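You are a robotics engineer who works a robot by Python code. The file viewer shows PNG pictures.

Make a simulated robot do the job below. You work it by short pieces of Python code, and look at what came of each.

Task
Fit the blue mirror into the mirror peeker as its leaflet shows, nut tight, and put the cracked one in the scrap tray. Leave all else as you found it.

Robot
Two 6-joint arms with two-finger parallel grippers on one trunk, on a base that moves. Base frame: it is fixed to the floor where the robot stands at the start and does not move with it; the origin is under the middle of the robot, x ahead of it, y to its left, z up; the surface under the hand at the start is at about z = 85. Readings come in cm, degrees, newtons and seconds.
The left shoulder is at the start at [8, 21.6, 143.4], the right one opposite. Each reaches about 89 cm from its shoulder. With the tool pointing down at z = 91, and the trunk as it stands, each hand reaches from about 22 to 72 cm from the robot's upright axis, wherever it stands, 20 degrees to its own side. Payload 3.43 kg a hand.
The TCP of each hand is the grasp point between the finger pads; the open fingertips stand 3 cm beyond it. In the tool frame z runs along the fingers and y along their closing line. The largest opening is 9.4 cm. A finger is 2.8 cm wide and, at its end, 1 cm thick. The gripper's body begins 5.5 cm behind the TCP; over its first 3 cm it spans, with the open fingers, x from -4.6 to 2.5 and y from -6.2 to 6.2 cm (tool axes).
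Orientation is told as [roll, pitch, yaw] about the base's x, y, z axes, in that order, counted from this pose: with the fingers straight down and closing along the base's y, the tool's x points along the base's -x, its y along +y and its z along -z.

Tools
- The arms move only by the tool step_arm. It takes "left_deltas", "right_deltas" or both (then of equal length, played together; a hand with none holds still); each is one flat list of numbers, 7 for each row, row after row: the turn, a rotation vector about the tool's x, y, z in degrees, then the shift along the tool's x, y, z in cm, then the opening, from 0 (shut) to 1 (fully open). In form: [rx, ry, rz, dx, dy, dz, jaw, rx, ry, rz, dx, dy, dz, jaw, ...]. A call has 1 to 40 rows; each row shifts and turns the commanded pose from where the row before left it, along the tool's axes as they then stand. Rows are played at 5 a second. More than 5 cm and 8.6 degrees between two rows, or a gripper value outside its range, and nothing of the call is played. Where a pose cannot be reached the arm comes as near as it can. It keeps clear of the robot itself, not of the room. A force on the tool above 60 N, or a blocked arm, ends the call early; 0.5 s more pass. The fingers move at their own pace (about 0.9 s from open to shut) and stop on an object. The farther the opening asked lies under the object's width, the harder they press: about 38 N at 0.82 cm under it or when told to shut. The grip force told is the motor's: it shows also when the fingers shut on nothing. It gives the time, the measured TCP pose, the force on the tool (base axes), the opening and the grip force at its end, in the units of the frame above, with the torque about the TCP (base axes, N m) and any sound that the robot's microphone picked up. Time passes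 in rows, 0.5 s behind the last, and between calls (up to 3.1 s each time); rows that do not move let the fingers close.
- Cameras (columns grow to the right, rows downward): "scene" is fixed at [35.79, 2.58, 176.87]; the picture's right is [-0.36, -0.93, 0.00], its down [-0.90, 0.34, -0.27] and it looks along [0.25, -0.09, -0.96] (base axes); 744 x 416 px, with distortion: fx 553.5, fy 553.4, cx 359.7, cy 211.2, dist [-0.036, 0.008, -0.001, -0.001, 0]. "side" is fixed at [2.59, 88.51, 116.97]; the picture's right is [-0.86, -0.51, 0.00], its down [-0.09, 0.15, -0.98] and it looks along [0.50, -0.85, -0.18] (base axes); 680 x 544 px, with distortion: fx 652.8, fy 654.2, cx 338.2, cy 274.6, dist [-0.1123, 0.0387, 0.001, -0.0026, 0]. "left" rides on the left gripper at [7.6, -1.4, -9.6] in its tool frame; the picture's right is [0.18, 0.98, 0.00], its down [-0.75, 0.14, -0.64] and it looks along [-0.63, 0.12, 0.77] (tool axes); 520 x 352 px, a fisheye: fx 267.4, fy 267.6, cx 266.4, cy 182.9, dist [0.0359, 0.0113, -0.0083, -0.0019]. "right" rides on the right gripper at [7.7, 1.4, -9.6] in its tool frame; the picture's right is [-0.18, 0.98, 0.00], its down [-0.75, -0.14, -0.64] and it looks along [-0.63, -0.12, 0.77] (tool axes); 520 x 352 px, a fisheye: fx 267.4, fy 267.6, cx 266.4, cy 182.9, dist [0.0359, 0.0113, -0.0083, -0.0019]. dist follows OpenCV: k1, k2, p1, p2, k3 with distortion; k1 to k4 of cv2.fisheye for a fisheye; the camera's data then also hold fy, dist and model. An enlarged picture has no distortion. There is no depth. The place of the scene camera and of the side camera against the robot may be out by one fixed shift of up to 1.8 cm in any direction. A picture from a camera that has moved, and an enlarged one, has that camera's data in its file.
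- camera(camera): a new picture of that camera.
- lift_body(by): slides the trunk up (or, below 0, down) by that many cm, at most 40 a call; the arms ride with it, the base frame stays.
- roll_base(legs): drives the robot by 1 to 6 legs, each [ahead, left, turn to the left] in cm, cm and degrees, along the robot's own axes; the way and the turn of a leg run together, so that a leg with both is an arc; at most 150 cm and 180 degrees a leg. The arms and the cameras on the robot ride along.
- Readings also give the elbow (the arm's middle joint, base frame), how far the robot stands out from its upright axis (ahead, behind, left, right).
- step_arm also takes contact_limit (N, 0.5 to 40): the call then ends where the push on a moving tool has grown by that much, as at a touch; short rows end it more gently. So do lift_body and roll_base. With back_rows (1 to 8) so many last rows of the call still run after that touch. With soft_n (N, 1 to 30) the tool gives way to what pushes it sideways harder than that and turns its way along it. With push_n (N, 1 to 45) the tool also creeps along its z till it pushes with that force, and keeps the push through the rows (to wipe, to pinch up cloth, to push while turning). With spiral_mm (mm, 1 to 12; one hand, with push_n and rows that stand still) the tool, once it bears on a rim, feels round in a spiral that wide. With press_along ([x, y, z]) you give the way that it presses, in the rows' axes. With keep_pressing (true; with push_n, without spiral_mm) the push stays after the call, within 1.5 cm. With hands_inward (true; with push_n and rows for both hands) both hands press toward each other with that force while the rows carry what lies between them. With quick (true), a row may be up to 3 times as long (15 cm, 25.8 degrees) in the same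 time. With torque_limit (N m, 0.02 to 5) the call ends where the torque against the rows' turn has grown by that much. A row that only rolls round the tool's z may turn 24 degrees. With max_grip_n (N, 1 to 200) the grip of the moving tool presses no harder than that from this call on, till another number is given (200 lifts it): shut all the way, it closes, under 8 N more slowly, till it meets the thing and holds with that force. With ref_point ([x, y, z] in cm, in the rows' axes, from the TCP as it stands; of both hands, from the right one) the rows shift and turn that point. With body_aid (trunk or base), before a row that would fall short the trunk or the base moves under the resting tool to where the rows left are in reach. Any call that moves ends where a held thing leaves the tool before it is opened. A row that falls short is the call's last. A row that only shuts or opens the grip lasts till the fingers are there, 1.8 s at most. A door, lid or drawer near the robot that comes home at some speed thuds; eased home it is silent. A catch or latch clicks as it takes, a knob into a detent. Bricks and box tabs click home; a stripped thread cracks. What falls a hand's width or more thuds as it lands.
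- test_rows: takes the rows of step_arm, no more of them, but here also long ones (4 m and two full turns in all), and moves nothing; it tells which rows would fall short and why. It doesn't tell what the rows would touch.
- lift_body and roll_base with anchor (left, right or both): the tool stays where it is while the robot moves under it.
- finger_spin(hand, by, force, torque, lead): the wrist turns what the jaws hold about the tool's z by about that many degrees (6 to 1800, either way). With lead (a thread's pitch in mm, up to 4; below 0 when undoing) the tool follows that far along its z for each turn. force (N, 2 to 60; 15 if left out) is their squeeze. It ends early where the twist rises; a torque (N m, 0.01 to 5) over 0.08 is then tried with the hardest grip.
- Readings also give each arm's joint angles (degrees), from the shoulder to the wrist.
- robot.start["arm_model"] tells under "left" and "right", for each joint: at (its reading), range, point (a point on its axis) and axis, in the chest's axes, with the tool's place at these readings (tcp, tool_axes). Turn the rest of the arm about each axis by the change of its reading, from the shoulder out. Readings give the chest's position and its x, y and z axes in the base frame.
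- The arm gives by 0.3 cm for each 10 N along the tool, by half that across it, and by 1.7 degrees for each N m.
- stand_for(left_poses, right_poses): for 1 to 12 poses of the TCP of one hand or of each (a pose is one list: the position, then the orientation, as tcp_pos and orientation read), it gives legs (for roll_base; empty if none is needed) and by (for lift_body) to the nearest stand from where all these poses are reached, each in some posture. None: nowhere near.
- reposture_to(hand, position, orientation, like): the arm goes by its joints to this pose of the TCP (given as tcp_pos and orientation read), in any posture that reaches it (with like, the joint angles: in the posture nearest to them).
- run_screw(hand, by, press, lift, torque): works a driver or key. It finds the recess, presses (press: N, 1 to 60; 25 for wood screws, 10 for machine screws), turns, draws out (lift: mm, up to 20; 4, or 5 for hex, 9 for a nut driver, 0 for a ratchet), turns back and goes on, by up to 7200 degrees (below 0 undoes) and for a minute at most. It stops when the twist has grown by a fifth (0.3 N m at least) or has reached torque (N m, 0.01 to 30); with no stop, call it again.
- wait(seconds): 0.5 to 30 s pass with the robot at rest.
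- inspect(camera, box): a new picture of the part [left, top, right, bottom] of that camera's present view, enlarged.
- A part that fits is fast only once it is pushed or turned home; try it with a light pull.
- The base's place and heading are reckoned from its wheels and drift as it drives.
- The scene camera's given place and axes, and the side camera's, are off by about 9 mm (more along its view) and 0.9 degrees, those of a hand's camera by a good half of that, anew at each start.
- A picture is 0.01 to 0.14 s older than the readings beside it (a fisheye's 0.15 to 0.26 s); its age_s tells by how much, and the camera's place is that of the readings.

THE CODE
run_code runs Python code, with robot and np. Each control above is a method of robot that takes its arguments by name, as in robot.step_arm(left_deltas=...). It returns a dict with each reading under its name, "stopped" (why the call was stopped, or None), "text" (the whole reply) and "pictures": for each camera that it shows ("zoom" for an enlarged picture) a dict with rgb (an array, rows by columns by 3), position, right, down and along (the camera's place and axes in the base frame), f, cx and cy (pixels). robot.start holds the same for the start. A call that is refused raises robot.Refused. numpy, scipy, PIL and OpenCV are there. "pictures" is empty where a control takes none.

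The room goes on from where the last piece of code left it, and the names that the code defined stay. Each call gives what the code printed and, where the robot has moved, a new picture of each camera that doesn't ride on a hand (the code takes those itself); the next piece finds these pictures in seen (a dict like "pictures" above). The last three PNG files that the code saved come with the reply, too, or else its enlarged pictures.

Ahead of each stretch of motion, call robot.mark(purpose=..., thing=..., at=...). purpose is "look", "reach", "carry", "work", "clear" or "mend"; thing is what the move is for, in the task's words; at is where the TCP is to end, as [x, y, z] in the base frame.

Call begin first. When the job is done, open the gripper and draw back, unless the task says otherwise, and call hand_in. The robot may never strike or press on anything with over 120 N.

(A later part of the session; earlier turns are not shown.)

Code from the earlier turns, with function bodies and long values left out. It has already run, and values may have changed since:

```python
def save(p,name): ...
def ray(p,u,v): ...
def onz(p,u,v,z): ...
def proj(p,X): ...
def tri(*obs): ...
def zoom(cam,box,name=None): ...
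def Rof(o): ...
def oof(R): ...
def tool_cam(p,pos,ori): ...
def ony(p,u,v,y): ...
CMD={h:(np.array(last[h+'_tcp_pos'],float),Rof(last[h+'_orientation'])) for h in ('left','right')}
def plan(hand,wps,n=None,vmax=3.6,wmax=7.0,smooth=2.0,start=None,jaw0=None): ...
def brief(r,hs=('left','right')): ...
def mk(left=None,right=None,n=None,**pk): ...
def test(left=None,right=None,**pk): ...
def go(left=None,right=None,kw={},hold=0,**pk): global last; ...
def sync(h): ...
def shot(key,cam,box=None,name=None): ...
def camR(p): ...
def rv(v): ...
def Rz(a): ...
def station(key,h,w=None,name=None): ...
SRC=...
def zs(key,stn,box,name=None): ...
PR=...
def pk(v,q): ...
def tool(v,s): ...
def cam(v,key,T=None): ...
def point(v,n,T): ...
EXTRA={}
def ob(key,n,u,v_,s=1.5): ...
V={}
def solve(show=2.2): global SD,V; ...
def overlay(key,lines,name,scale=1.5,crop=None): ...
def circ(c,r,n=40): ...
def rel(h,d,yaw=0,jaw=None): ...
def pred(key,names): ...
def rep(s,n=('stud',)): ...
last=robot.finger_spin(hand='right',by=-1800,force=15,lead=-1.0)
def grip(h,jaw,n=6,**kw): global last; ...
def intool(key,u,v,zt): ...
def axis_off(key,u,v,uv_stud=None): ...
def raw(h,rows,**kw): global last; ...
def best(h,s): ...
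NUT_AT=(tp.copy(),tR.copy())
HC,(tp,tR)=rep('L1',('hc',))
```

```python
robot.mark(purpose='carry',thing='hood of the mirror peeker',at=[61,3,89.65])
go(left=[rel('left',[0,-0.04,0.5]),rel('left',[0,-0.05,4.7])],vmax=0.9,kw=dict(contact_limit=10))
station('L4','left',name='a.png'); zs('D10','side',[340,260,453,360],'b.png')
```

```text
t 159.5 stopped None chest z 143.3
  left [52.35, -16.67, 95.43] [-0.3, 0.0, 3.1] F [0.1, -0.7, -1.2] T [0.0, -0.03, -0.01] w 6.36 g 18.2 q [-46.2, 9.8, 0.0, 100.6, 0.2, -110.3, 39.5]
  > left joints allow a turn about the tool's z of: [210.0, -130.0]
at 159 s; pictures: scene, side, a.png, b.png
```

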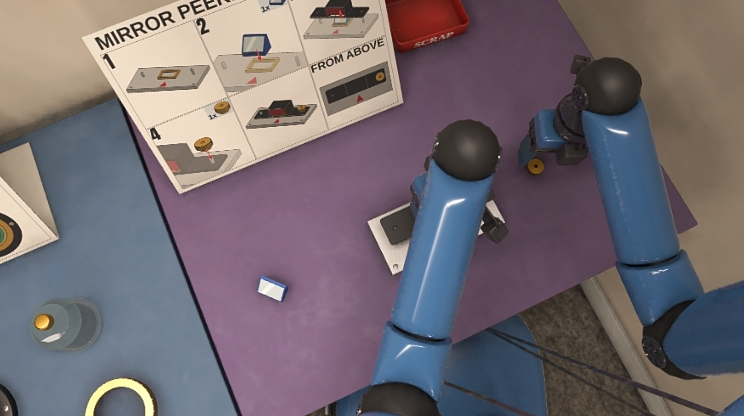

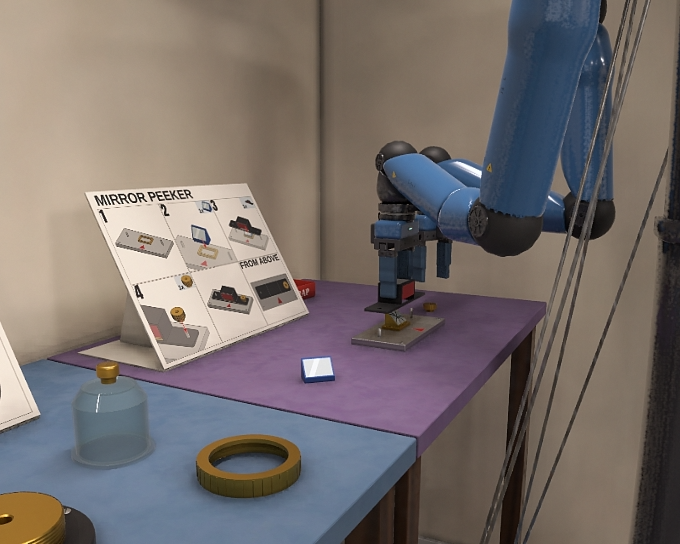

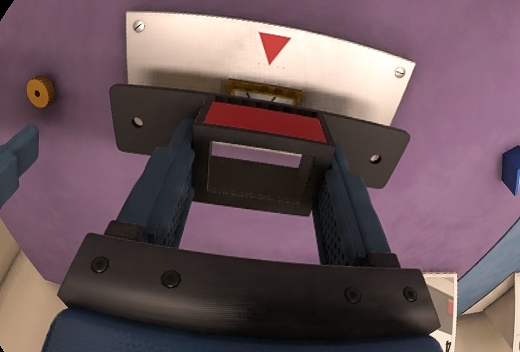

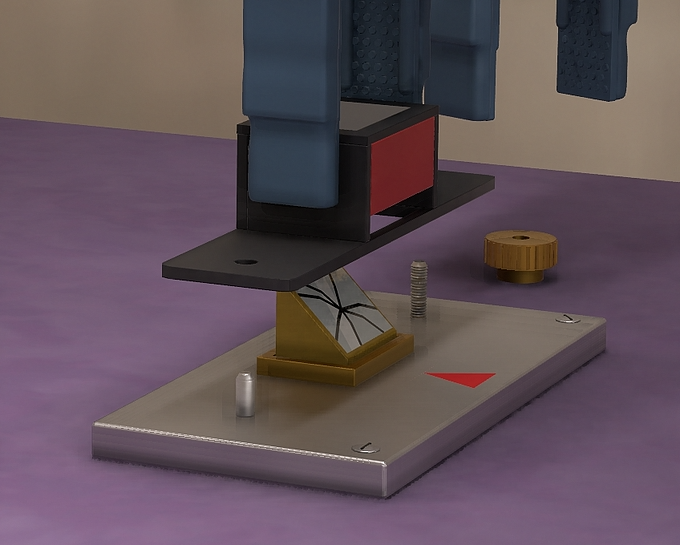

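```python
zs('L4a','L4',[180,50,350,220]); zs('L4b','L4',[80,15,220,170],'a.png'); zs('L4c','L4',[320,65,460,205],'b.png')
HOOD_UP=(CMD['left'][0].copy(),CMD['left'][1].copy())
go(left=[([59,-7,95.6],None,0),([61.5,2,94],None,0),([61.5,2,90.3],None,0)],vmax=2.6)
if not last['stopped']:
    go(left=[rel('left',[0,0,-1.0])],vmax=0.2,kw=dict(contact_limit=3))
station('L5','left',name='c.png')
```

```text
t 162.5 stopped None chest z 143.3
  left [61.61, 1.98, 90.14] [-0.3, 0.0, 3.1] F [0.1, 0.5, -0.4] T [0.0, -0.02, 0.0] w 6.36 g 18.3 q [-17.3, 11.1, 0.0, 89.4, 0.3, -100.5, 10.6]
  > left joints allow a turn about the tool's z of: [180.0, -160.0]
t 164.4 stopped stopped in row 7 (left hand): the force on the tool changed by as much as was asked; the commanded pose now lies on the row's line, as far along as the tool got chest z 143.3
  left [61.52, 2.05, 89.54] [-0.3, 0.0, 3.1] F [-0.1, 0.4, 0.2] T [-0.13, 0.01, 0.01] w 6.36 g 18.2 q [-17.4, 11.2, 0.0, 88.3, 0.3, -99.4, 10.6]
  > left joints allow a turn about the tool's z of: [180.0, -160.0]
  > stopped in row 7 (left hand): the force on the tool changed by as much as was asked; the commanded pose now lies on the row's line, as far along as the tool got
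at 164 s; pictures: scene, side, a.png, b.png, c.png
```

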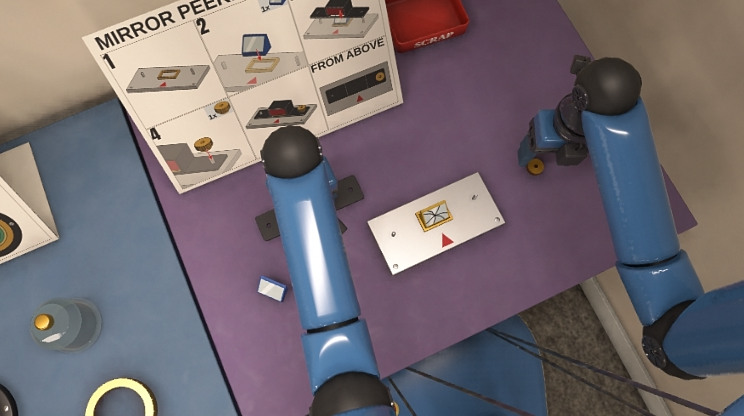

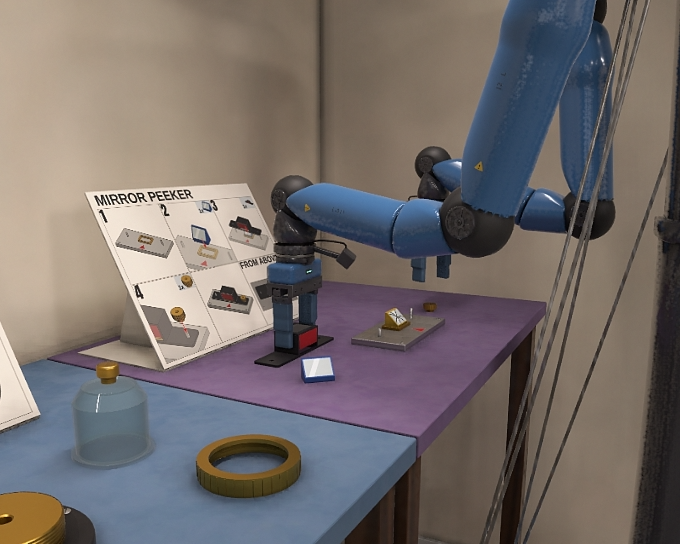

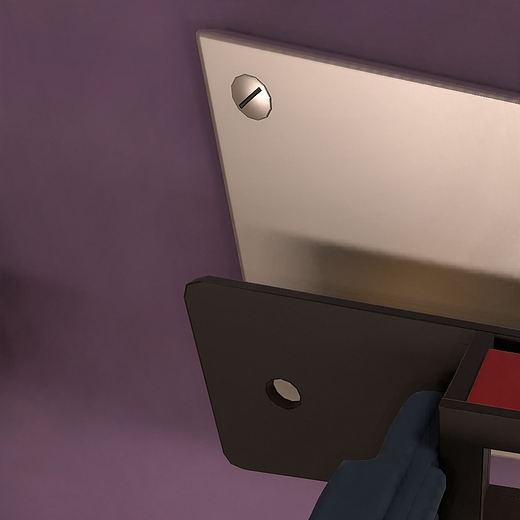

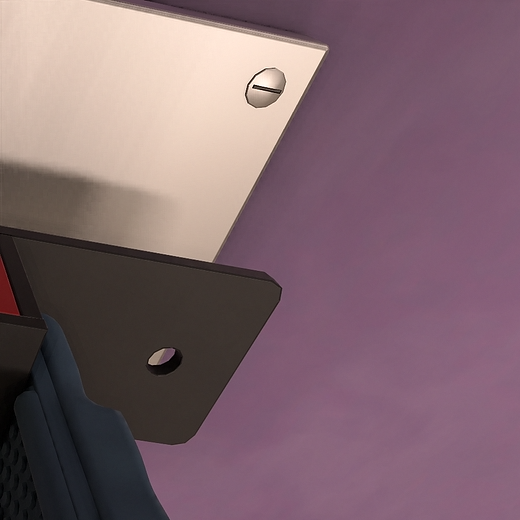

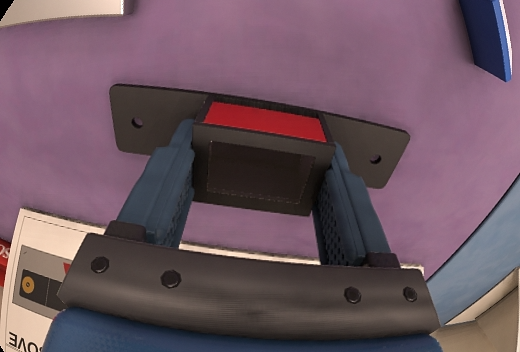

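```python
tp,tR=best('left','L5'); print(tp,oof(tR)); CMD['left']=(tp.copy(),tR.copy()); HOOD_AT=(tp.copy(),tR.copy())
print(V['mir'],V['gl'])
robot.mark(purpose='clear',thing='hood of the mirror peeker',at=[61.5,2,94.3])
grip('left',0.84,n=1)
go(left=[(tp+[0,0,4.4],None,0.84)],vmax=2.2) if False else None
m=V['mir']; myaw=m[2]-90
wl=[(tp+[0,0,4.2],None,0.84),([57,6.5,94.8],[0,0,-18],0.76),([m[0]+0.1,m[1]-0.1,93.2],[0,0,myaw],0.66)]
test(left=wl,smooth=1.2)
robot.mark(purpose='reach',thing='blue mirror',at=[m[0],m[1],93.2])
go(left=wl,smooth=1.2,hold=1)
station('L6','left',name='a.png'); zs('D11','side',[365,290,440,350],'b.png'); zs('S11','scene',[385,180,495,242],'c.png')
```

```text
[61.58693181  2.03453405 89.61006337] [-0.31563958 -0.03099249  3.10686761]
[50.55200726 12.59243919 46.24378001 85.        ] [2.00178315 0.98695483 1.00646167 2.95335088]
t 164.9 stopped None chest z 143.3
  left [61.53, 1.94, 89.61] [-0.3, 0.0, 3.1] F [-0.4, -0.3, -0.4] T [0.0, -0.01, -0.01] w 7.87 g 0.0 q [-17.3, 11.1, 0.0, 88.4, 0.3, -99.4, 10.6]
  > left joints allow a turn about the tool's z of: [180.0, -160.0]
11 rows: every row is in reach
t 167.6 stopped None chest z 143.3
  left [50.66, 12.45, 93.21] [-0.2, 0.2, -43.7] F [-0.5, 0.2, 0.1] T [-0.01, 0.01, 0.02] w 6.26 g 0.0 q [-1.2, -4.9, 0.0, 113.9, 0.0, -109.2, -52.5]
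  > left joints allow a turn about the tool's z of: [120.0, -220.0]
at 168 s; pictures: scene, side, a.png, b.png, c.png
```

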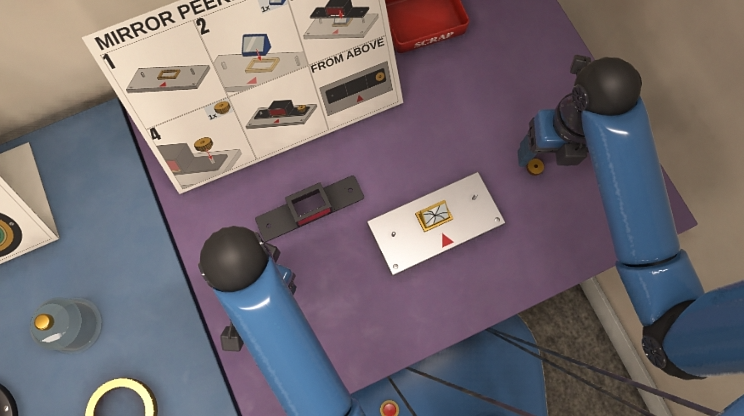

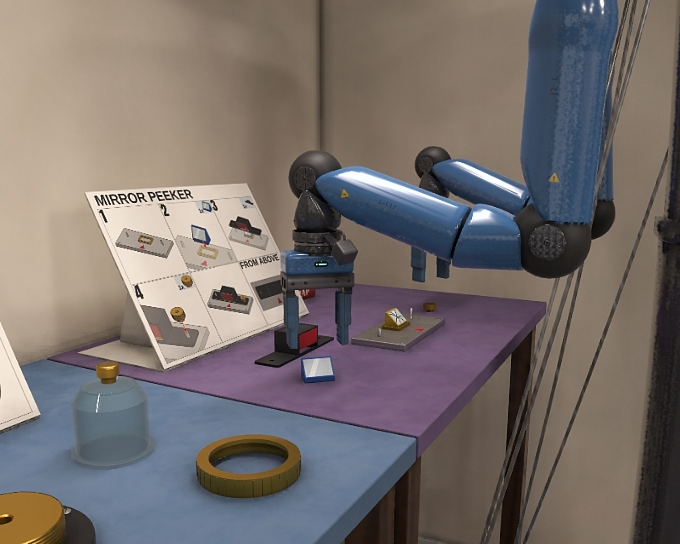

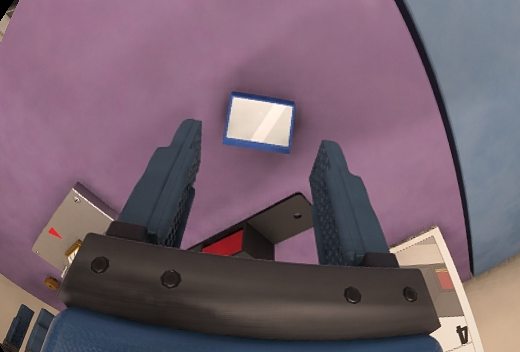

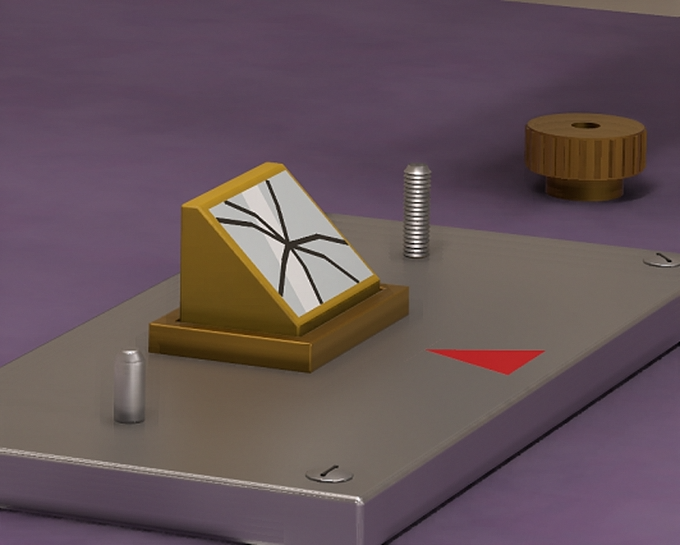

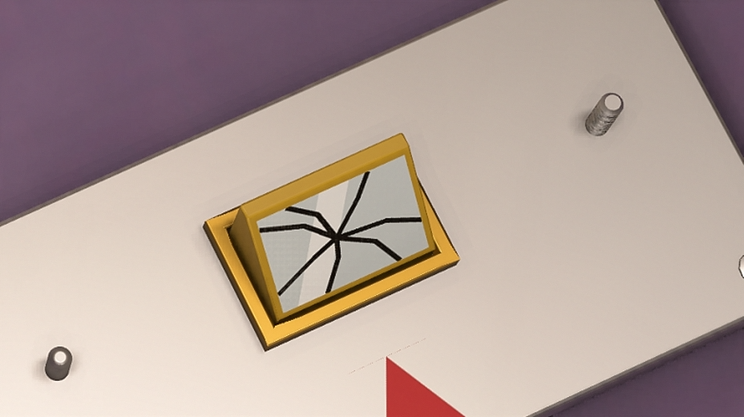

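```python
PR['old']=([0.9,0,0],[1,1,3]); PR['fr']=([1,0,1.75,2.65,0.6],[1,.3,1,1,.5])
EXTRA['og']=lambda v,n,T: pk(v,np.array([v['old'][0],v['old'][1],0])+Rz(v['old'][2])@[n[1]*v['gl'][1],n[2]*v['gl'][0],v['gl'][3] if n[1]>0 else v['gl'][2]])
EXTRA['fr']=lambda v,n,T: pk(v,[v['fr'][0]+n[1]*v['fr'][2],v['fr'][1]+n[2]*v['fr'][3],v['fr'][4]*n[3]])
for key,lst in {'S11':[(('og',1,1),257,222),(('og',1,-1),406,154),(('og',-1,-1),430,246),(('og',-1,1),283,313),(('fr',1,1,1),206,222,2),(('fr',-1,1,1),268,343,2),(('fr',-1,-1,1),459,259,2),(('stud',),613,101),(('pin',),60,357),(('tri',0),386,356)],
 'D11':[(('og',1,1),208,210),(('og',1,-1),285,170),(('og',-1,-1),376,275),(('og',-1,1),300,317),(('fr',1,1,1),149,323,2),(('fr',-1,1,1),310,343,2),(('fr',-1,-1,1),409,286,2),(('fr',1,1,0),149,352,2),(('fr',-1,1,0),310,372,2),(('fr',-1,-1,0),409,313,2),(('stud',),417,165),(('pin',),130,350),(('tri',0),426,350),(('tri',1),508,375),(('tri',-1),546,351)]}.items():
    for e in lst: ob(key,*e)
solve()
for n in ('pk','old','fr','gl','stud','pl','mir'): print(n,V[n].round(2),SD[n].round(2))
zs('L6a','L6',[205,65,315,175],'a.png'); zs('D12','side',[280,325,360,400],'b.png')
pred('L6a',[('gl',1,1),('gl',1,-1),('gl',-1,1),('gl',-1,-1)])
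```

```text
rms 0.47
pk [ 51.29 -16.73  86.21   3.2 ] [0.04 0.03 0.06 0.11]
old [ 0.78 -0.01 -0.02] [0.02 0.02 0.34]
fr [1.01 0.   1.73 2.64 0.59] [0.03 0.03 0.02 0.03 0.03]
gl [2.01 0.99 0.92 2.88] [0.01 0.01 0.02 0.02]
stud [1.01 7.53 1.97 1.36] [0.02 0.02 0.03 0.02]
pl [ 4.91 10.42  1.17] [0.02 0.03 0.04]
mir [50.56 12.6  46.23 85.  ] [0.08 0.08 0.26 1.  ]
L6a ('gl', 1, 1) [394.6 396.7]
L6a ('gl', 1, -1) [122.9 353.8]
L6a ('gl', -1, 1) [417.1 215.5]
L6a ('gl', -1, -1) [150.1 168.5]
at 168 s; pictures: a.png, b.png
```

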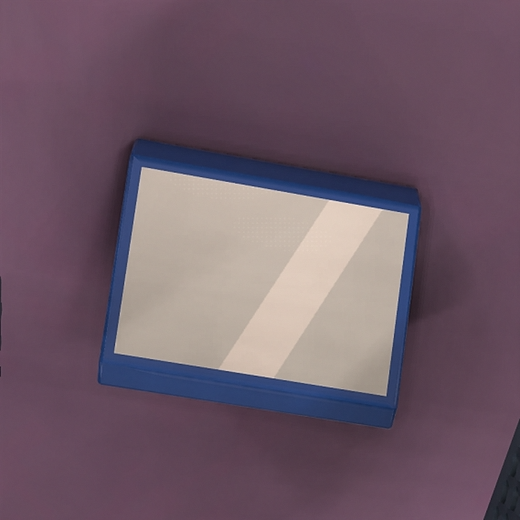

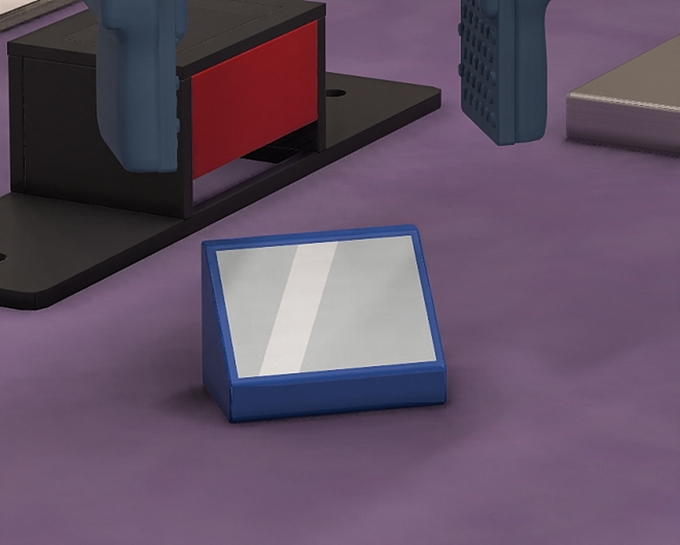

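```python
for key,lst in {'L6a':[(('gl',1,1),387,397),(('gl',1,-1),114,353),(('gl',-1,1),409,213),(('gl',-1,-1),141,167)],
 'D12':[(('gl',1,1),216,251),(('gl',1,-1),411,235),(('gl',-1,1),239,378),(('gl',-1,-1),437,360),(('fin','L6',1,-1),498,144,3),(('fin','L6',-1,-1),463,113,3),(('fin','L6',1,1),177,171,3)]}.items():
    for e in lst: ob(key,*e)
solve(); print(V['mir'].round(2))
OC=pk(V,[V['fr'][0]+0.1,0,0]); print(OC)
yw=V['pk'][3]+180
wr=[([52.6,-22,94.3],[0,0,177],0.66),([OC[0],OC[1],93.6],[0,0,yw],0.66),([OC[0],OC[1],90.2],[0,0,yw],0.62)]
test(right=wr,smooth=1.2)
robot.mark(purpose='reach',thing='cracked mirror',at=[OC[0],OC[1],90.2])
go(right=wr,smooth=1.2,vmax=2.8,hold=1)
station('R10','right',name='a.png'); zs('R10a','R10',[200,60,350,210],'b.png'); zs('D13','side',[365,290,440,350],'c.png')
pred('R10a',[('fr',1,1,1),('fr',1,-1,1),('og',1,1),('og',1,-1)])
EXTRA['oc']=lambda v,n,T: pk(v,[v['fr'][0],0,0]); rep('R10',('oc',));
```

```text
rms 0.47
[50.5  12.55 46.33 85.  ]
[ 52.38618783 -16.67215587  86.22037311]
9 rows: every row is in reach
t 170.4 stopped None chest z 143.3
  right [52.37, -16.66, 90.28] [-0.4, -0.1, -177.1] F [-0.1, 0.5, 0.0] T [-0.02, -0.02, 0.04] w 5.81 g 0.0 q [-25.2, -6.3, 0.0, 109.7, 0.4, -103.2, -147.7]
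  > right joints allow a turn about the tool's z of: [320.0, -20.0]
R10a ('fr', 1, 1, 1) [ 76. 207.]
R10a ('fr', 1, -1, 1) [407.9 148.5]
R10a ('og', 1, 1) [114.9 330.7]
R10a ('og', 1, -1) [391.  287.9]
('oc',) [ 52.29 -16.68  86.22] in tool [-0.17  0.02  4.01] tool [ 52.46 -16.67  90.23] [-4.100e-01 -8.000e-02 -1.771e+02]
at 170 s; pictures: scene, side, a.png, b.png, c.png
```

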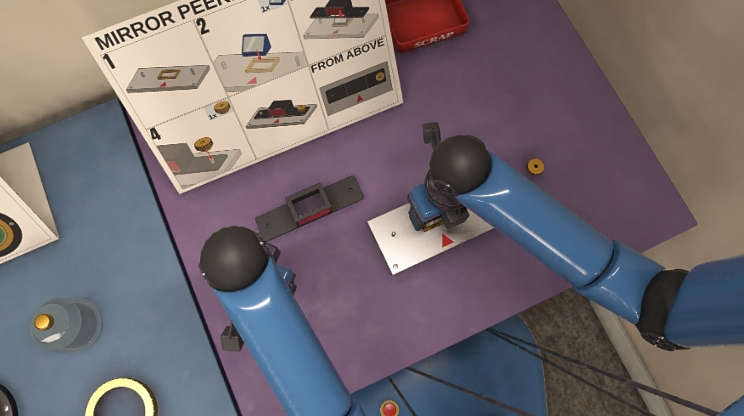

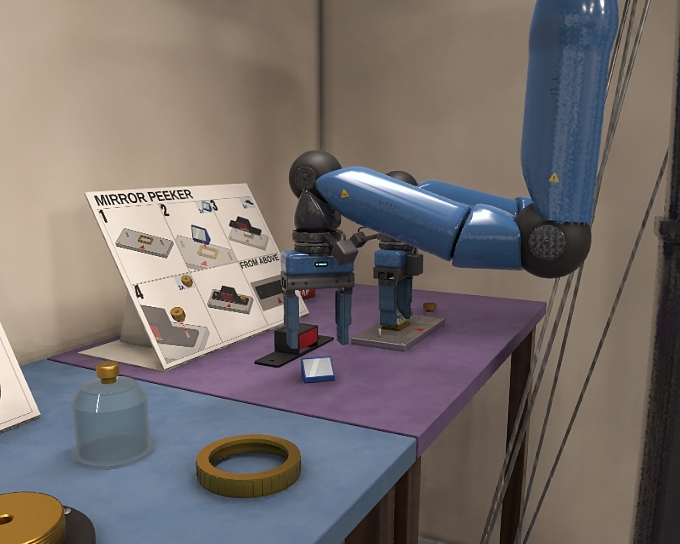

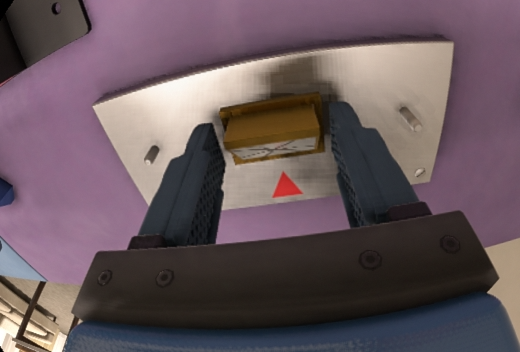

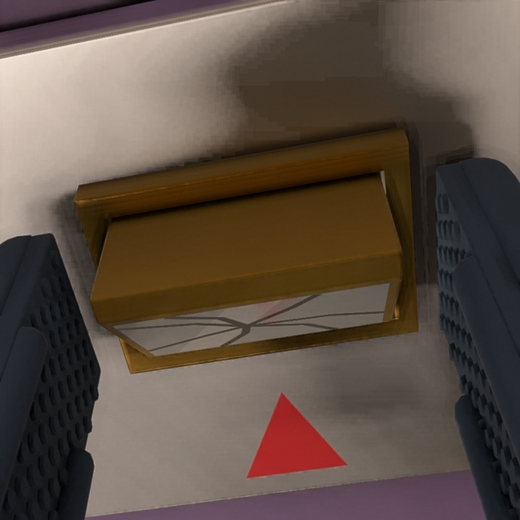

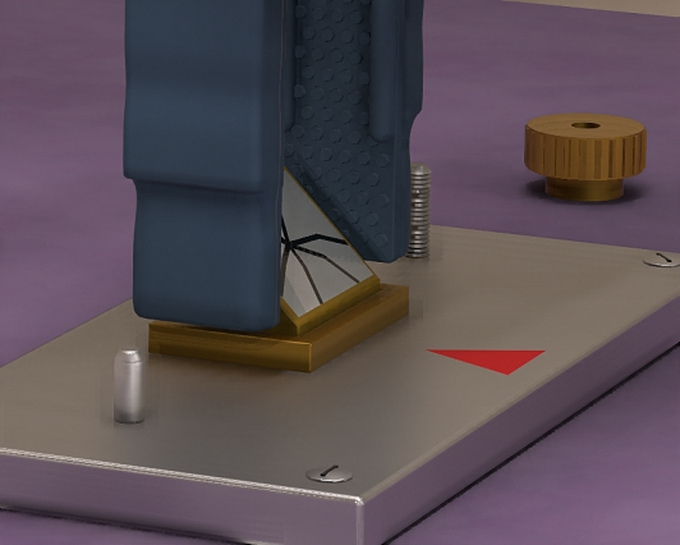

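```python
for e in [(('fr',1,1,1),75,202,2.5),(('fr',1,-1,1),408,146,2.5),(('og',1,1),113,325),(('og',1,-1),390,283),(('tri',0),282,392),(('tri',1),247,478),(('tri',-1),348,465),(('fr',-1,1,1),130,374,2.5),(('fr',-1,-1,1),418,331,2.5)]: ob('R10a',*e)
solve()
SRC['Dt']='side'; SRC['Lt']='L0'
qT,qD,qL=cam(V,'T'),cam(V,'Dt'),cam(V,'Lt')
print('FR top',tri((qT,578,143),(qL,170,198)), 'FR bottom',tri((qT,556,203),(qL,222,153),(qD,386,330)))
for n,(u,v),z in [('FL top',(203,256),88.3),('FR top',(578,143),88.3),('back floor',(230,28),85.3)]: print(n,onz(qT,u,v,z).round(1))
print('BR top',onz(qL,250,285,88.3).round(1),'table back corner',onz(qL,68,257,85.05).round(1))
SRC['scene0']='scene'; SRC['side0']='side'; qs,qd=cam(V,'scene0'),cam(V,'side0')
print('leaflet BR',tri((qs,403,102),(qd,310,314)),'TL',tri((qs,82,37),(qd,85,192)),'BL',tri((qs,181,193),(qd,166,370)))
robot.mark(purpose='work',thing='cracked mirror',at=[OC[0],OC[1],90.2])
grip('right',0.0,n=6,max_grip_n=18)
robot.mark(purpose='carry',thing='cracked mirror',at=[89.5,-31,89])
go(right=[rel('right',[0,0,2.2])],vmax=0.7,kw=dict(contact_limit=10))
station('R11','right',name='a.png')
```

```text
rms 0.46
FR top (array([ 82.75, -36.38,  88.52]), [0.14, 0.14]) FR bottom (array([ 82.6 , -36.23,  85.2 ]), [0.06, 0.09, 0.03])
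FL top [ 83.4 -23.   88.3]
FR top [ 82.8 -36.6  88.3]
back floor [ 93.2 -28.3  85.3]
BR top [ 93.1 -37.3  88.3] table back corner [ 98.  -54.4  85. ]
leaflet BR (array([ 73.67, -20.22,  85.35]), [0.18, 0.18]) TL (array([ 86.84,  22.4 , 111.63]), [0.03, 0.03]) BL (array([71.88, 21.58, 85.44]), [0.1, 0.1])
t 173.0 stopped None chest z 143.3
  right [52.4, -16.64, 90.28] [-0.4, -0.1, -177.1] F [0.4, 0.7, 1.1] T [-0.04, 0.0, -0.01] w 4.3 g 18.5 q [-25.2, -6.2, 0.0, 109.6, 0.4, -103.3, -147.7]
  > right joints allow a turn about the tool's z of: [320.0, -20.0]
t 174.4 stopped None chest z 143.3
  right [52.47, -16.52, 92.49] [-0.4, -0.1, -177.1] F [-1.5, -0.8, 0.1] T [-0.01, -0.04, -0.03] w 4.3 g 18.4 q [-25.2, -5.6, 0.0, 113.1, 0.4, -107.4, -147.7]
  > right joints allow a turn about the tool's z of: [320.0, -20.0]
at 174 s; pictures: scene, side, a.png
```

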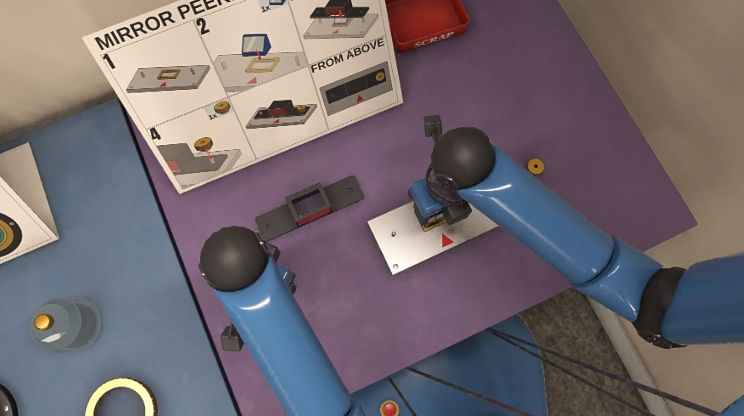

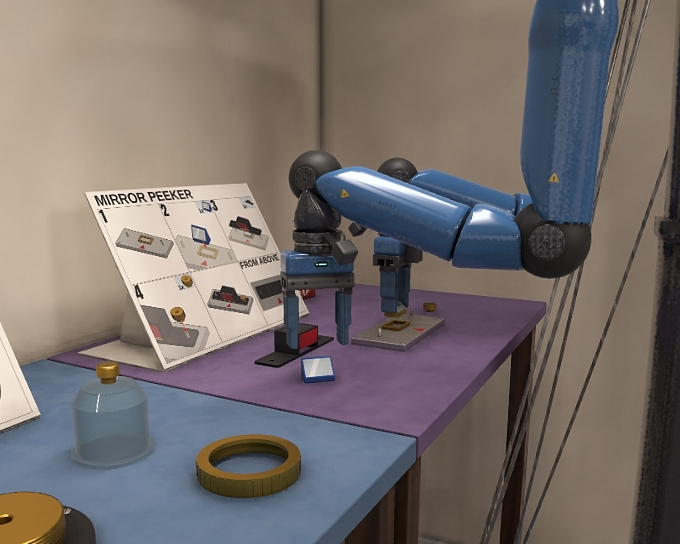

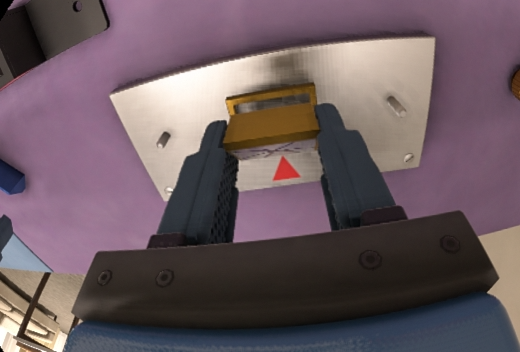

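```python
for pt in (0,5,8,12):
    Rt=rv([0,-pt,0])@Rof([0,0,165])
    wr=[([56.5,-21.5,94.8],[0,0,177],0),([70,-31,96],rv([0,-pt/2,0])@Rof([0,0,167]),0),([86.3,-31.2,95],Rt,0),([87.0,-31.2,90.3],Rt,0),([87.0,-31.2,89.0],Rt,0)]
    print(pt); test(right=wr)
```

```text
0
17 rows: right hand would fall short: row 16, 17 (row 16: the arm is stretched; short by 1.1 cm and 0.0 degrees; the last pose is in reach with the trunk moved by -15.0 cm; with body_aid the robot looks for a place from which the rows are in reach)
5
17 rows: every row is in reach
8
17 rows: every row is in reach
12
17 rows: every row is in reach
at 174 s; pictures: scene, side
```

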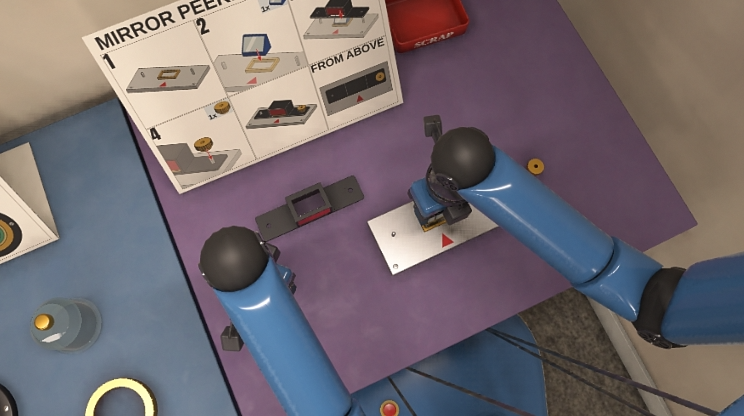

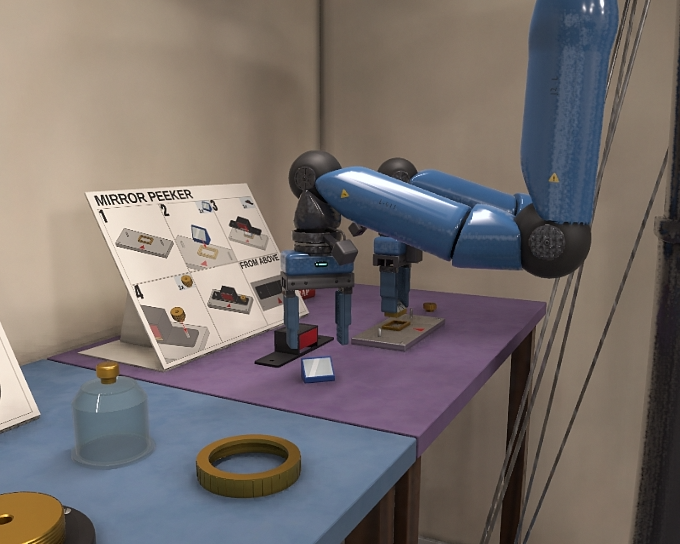

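```python
pt=10; Rt=rv([0,-pt,0])@Rof([0,0,165])
wr=[([56.5,-21.5,94.8],[0,0,177],0),([70,-31,96],rv([0,-pt/2,0])@Rof([0,0,167]),0),([86.2,-31.0,95],Rt,0),([86.8,-31.0,90.4],Rt,0)]
go(right=wr,vmax=3.2)
if not last['stopped']:
    go(right=[rel('right',[0,0,-1.4])],vmax=0.25,kw=dict(contact_limit=3))
brief(last,['left'])
station('R12','right',name='a.png'); zs('S12','scene',[390,150,520,250],'b.png');
```

```text
t 178.6 stopped None chest z 143.3
  right [86.72, -31.17, 90.26] [-3.0, 9.5, 164.5] F [-0.3, -1.0, -0.8] T [0.0, 0.01, -0.02] w 4.3 g 19.0 q [6.3, 38.3, 0.0, 46.3, -0.3, -74.6, -161.1]
  > right joints allow a turn about the tool's z of: [330.0, -10.0]
t 180.3 stopped stopped in row 6 (right hand): the force on the tool changed by as much as was asked; the commanded pose now lies on the row's line, as far along as the tool got chest z 143.3
  right [86.7, -31.02, 89.72] [-3.0, 9.4, 164.5] F [-1.1, -0.3, 0.6] T [0.0, 0.06, -0.01] w 4.3 g 17.8 q [6.3, 39.0, 0.0, 43.8, -0.3, -72.9, -161.1]
  > right joints allow a turn about the tool's z of: [330.0, -10.0]
  > stopped in row 6 (right hand): the force on the tool changed by as much as was asked; the commanded pose now lies on the row's line, as far along as the tool got
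t 180.3 stopped stopped in row 6 (right hand): the force on the tool changed by as much as was asked; the commanded pose now lies on the row's line, as far along as the tool got chest z 143.3
  left [50.66, 12.45, 93.2] [-0.2, 0.2, -43.7] F [0.8, 0.4, -0.2] T [0.01, 0.0, -0.01] w 6.26 g 0.0 q [-1.2, -4.9, 0.0, 113.9, -0.1, -109.2, -52.4]
  > right joints allow a turn about the tool's z of: [330.0, -10.0]
  > stopped in row 6 (right hand): the force on the tool changed by as much as was asked; the commanded pose now lies on the row's line, as far along as the tool got
at 180 s; pictures: scene, side, a.png, b.png
```

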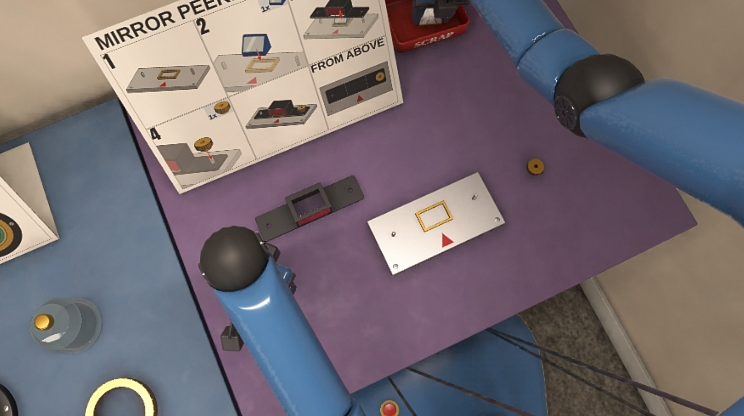

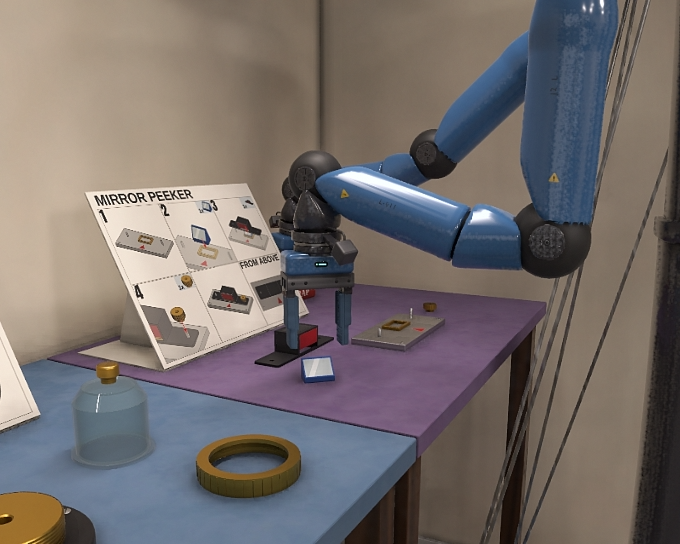

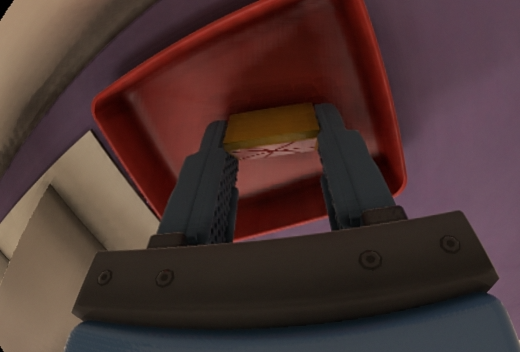

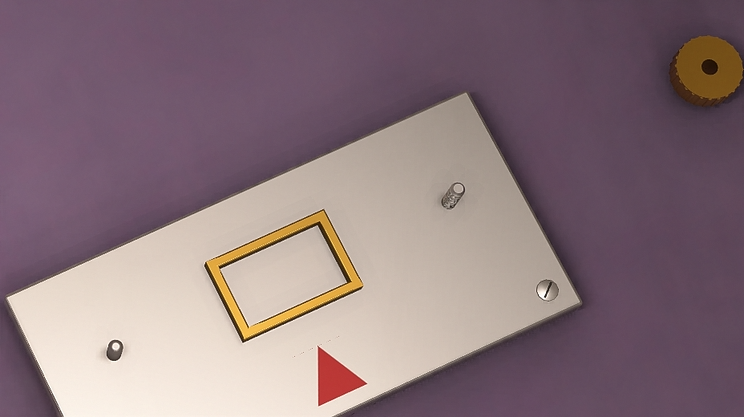

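```python
tp,tR=best('right','R12'); CMD['right']=(tp.copy(),tR.copy())
robot.mark(purpose='clear',thing='cracked mirror',at=[54,-36.4,93])
grip('right',0.64,n=1)
wr=[(tp+[-0.9,0,5.3],None,0.64),([72,-34,96],rv([0,-4,0])@Rof([0,0,160]),0.55),([56,-36.2,94.5],NUT_AT[1],0.46),(NUT_AT[0]+[0,0,4.2],NUT_AT[1],0.45)]
test(right=wr); go(right=wr,vmax=3.4)
zs('T2','scene',[360,0,500,70],'a.png'); zs('S13','scene',[400,190,470,240],'b.png'); zs('D14','side',[365,290,440,350],'c.png')
```

```text
t 181.4 stopped None chest z 143.3
  right [86.65, -30.99, 89.74] [-3.0, 9.5, 164.5] F [-0.9, 1.4, 0.4] T [0.0, 0.0, -0.03] w 6.02 g 0.0 q [6.2, 38.8, 0.0, 44.2, -0.3, -73.0, -161.0]
  > right joints allow a turn about the tool's z of: [330.0, -10.0]
15 rows: every row is in reach
t 184.8 stopped None chest z 143.3
  right [54.14, -36.53, 92.65] [0.0, 0.1, 155.7] F [-0.1, -0.5, -0.2] T [-0.02, 0.0, 0.01] w 4.32 g 0.0 q [13.3, -12.1, 0.0, 119.7, -0.1, -107.5, -159.1]
  > right joints allow a turn about the tool's z of: [330.0, -10.0]
at 185 s; pictures: scene, side, a.png, b.png, c.png
```

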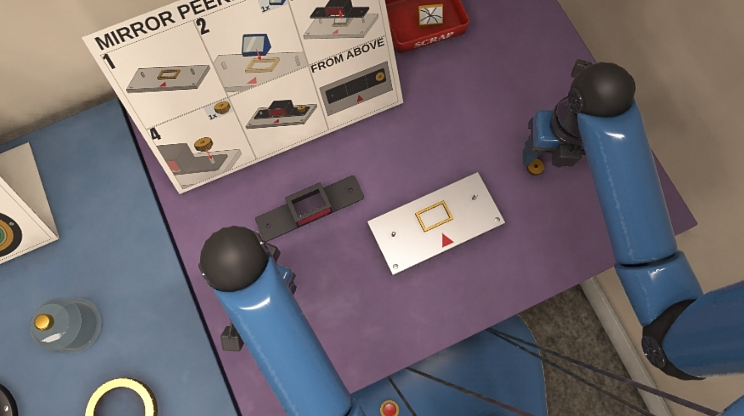

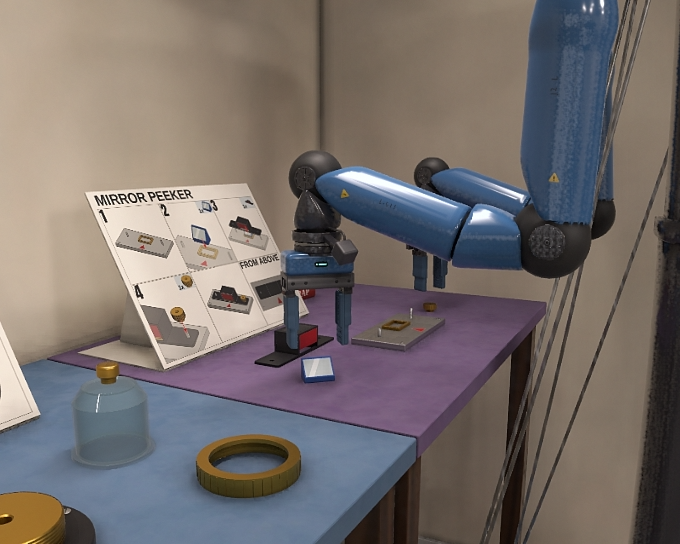

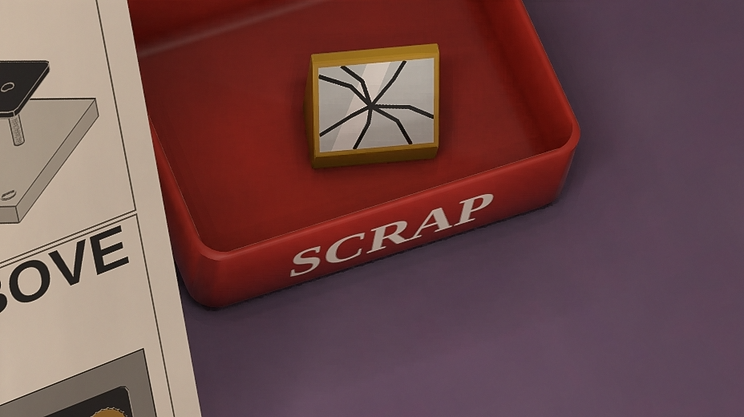

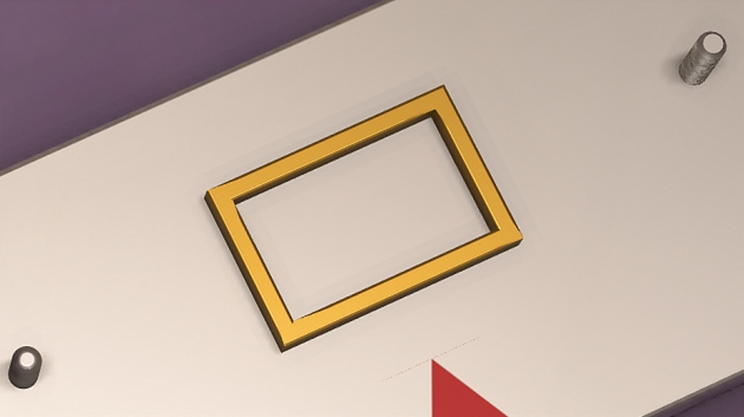

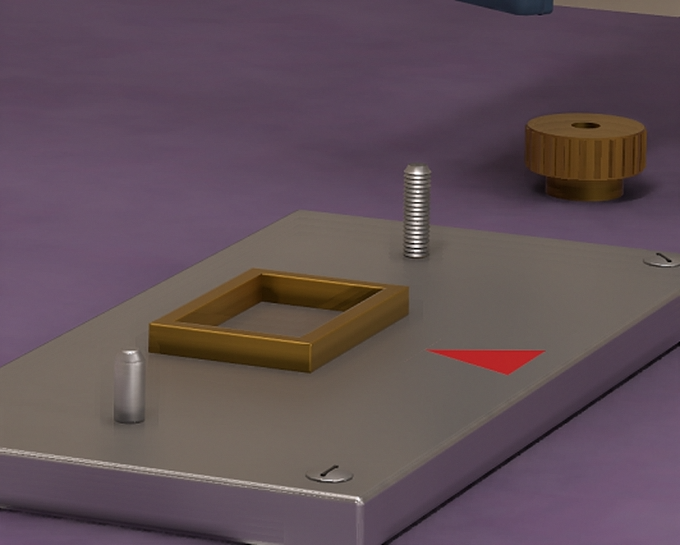

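```python
q=cam(V,'S13')
def inpk(X): return (Rz(-V['pk'][3])@(X-V['pk'][:3])).round(2)
print([inpk(onz(q,u,v,V['pk'][2]+0.6)) for u,v in [(232,200),(436,110),(500,231),(292,321)]])
print([inpk(onz(q,u,v,V['pk'][2]+0.6)) for u,v in [(208,192),(444,86),(522,238),(286,345)]])
m=V['mir']; myaw=m[2]-90; zt=V['pk'][2]-V['pl'][2]
MC=np.array([m[0],m[1],zt])+Rz(myaw)@[0.22,0,0]; print('mirror base centre',MC,myaw)
tp,tR=best('left','L6'); print(tp,oof(tR)); CMD['left']=(tp.copy(),tR.copy())
g=MC+Rz(myaw)@[0.1,0,4.0]
robot.mark(purpose='reach',thing='blue mirror',at=g.round(2).tolist())
go(left=[(g,[0,0,myaw],0.6)],vmax=1.6)
robot.mark(purpose='work',thing='blue mirror',at=g.round(2).tolist())
grip('left',0.0,n=6,max_grip_n=18)
station('L7','left',name='a.png'); zs('L7a','L7',[195,70,335,210],'b.png'); zs('D15','side',[280,325,360,400],'c.png')
```

```text
[array([2.37, 2.29, 0.6 ]), array([ 2.34, -2.25,  0.6 ]), array([-0.43, -2.27,  0.6 ]), array([-0.35,  2.31,  0.6 ])]
[array([2.72, 2.65, 0.6 ]), array([ 2.71, -2.62,  0.6 ]), array([-0.74, -2.61,  0.6 ]), array([-0.74,  2.63,  0.6 ])]
mirror base centre [50.6745838  12.4044564  85.04832014] -43.66491638852824
[50.66879287 12.46243712 93.28013387] [ -0.17121843   0.14539587 -43.7497335 ]
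t 186.2 stopped None chest z 143.3
  left [50.69, 12.35, 88.9] [-0.1, -0.1, -43.6] F [0.8, 0.3, 0.4] T [0.0, 0.02, -0.03] w 5.64 g 0.0 q [-1.3, -6.0, 0.0, 107.3, 0.2, -101.2, -52.3]
  > left joints allow a turn about the tool's z of: [120.0, -220.0]
t 188.1 stopped None chest z 143.3
  left [50.72, 12.35, 88.93] [-0.1, -0.3, -43.6] F [-0.7, -0.4, 0.9] T [0.04, -0.06, 0.02] w 4.32 g 18.4 q [-1.3, -6.0, 0.0, 107.3, 0.1, -101.2, -52.2]
  > left joints allow a turn about the tool's z of: [120.0, -220.0]
at 188 s; pictures: scene, side, a.png, b.png, c.png
```

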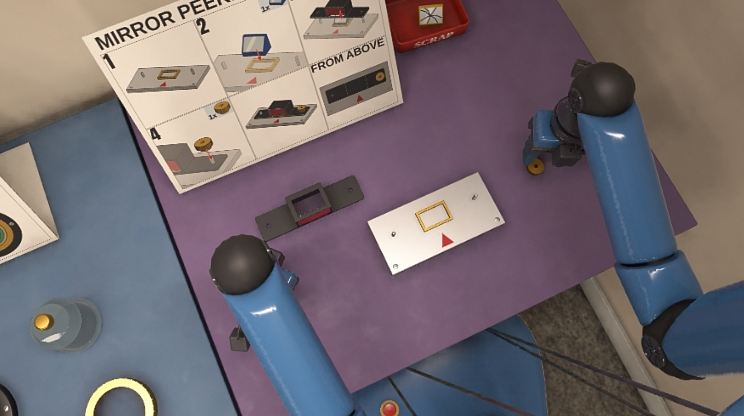

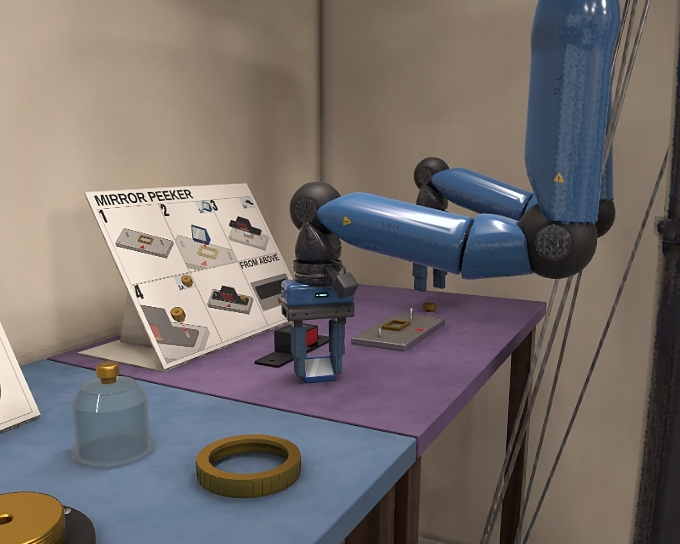

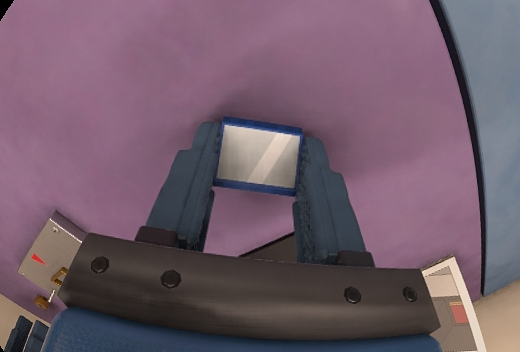

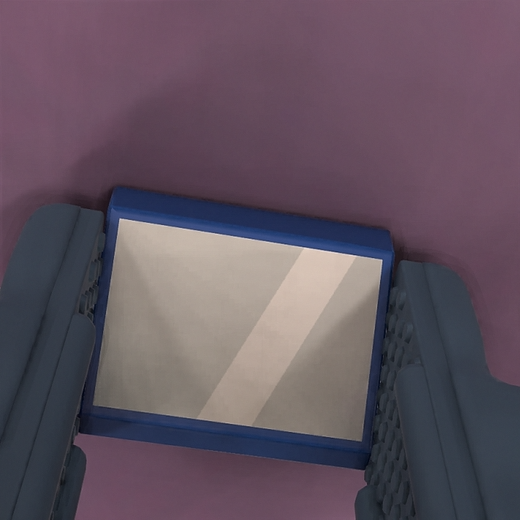

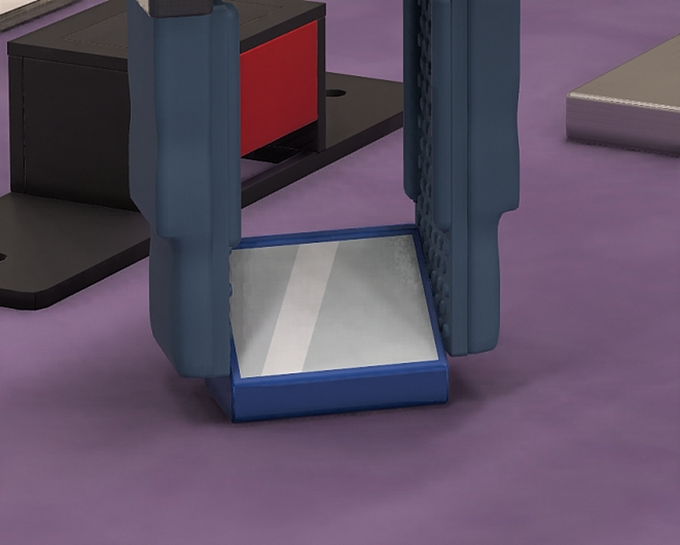

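```python
FC=pk(V,[V['fr'][0]+0.1,0,0]); yw=V['pk'][3]; p=CMD['left'][0]
robot.mark(purpose='carry',thing='blue mirror',at=[FC[0],FC[1],90.1])
wl=[(p+[0,-0.3,3.2],[0,0,-41],0),([51.6,-4,93.8],[0,0,-14],0),([FC[0],FC[1],93.3],[0,0,yw],0),([FC[0],FC[1],91.4],[0,0,yw],0)]
test(left=wl,smooth=1.3); go(left=wl,vmax=3.0,smooth=1.3,hold=1)
station('L8','left',name='a.png'); zs('L8a','L8',[195,60,335,200],'b.png'); zs('D16','side',[365,290,440,350],'c.png')
```

```text
13 rows: every row is in reach
t 191.7 stopped None chest z 143.3
  left [52.36, -16.71, 91.56] [0.0, 0.1, 3.5] F [-0.3, -0.2, -0.6] T [0.01, 0.01, -0.01] w 4.32 g 18.1 q [-46.1, 9.1, 0.0, 94.4, 0.0, -103.6, 39.6]
  > left joints allow a turn about the tool's z of: [210.0, -130.0]
at 192 s; pictures: scene, side, a.png, b.png, c.png
```

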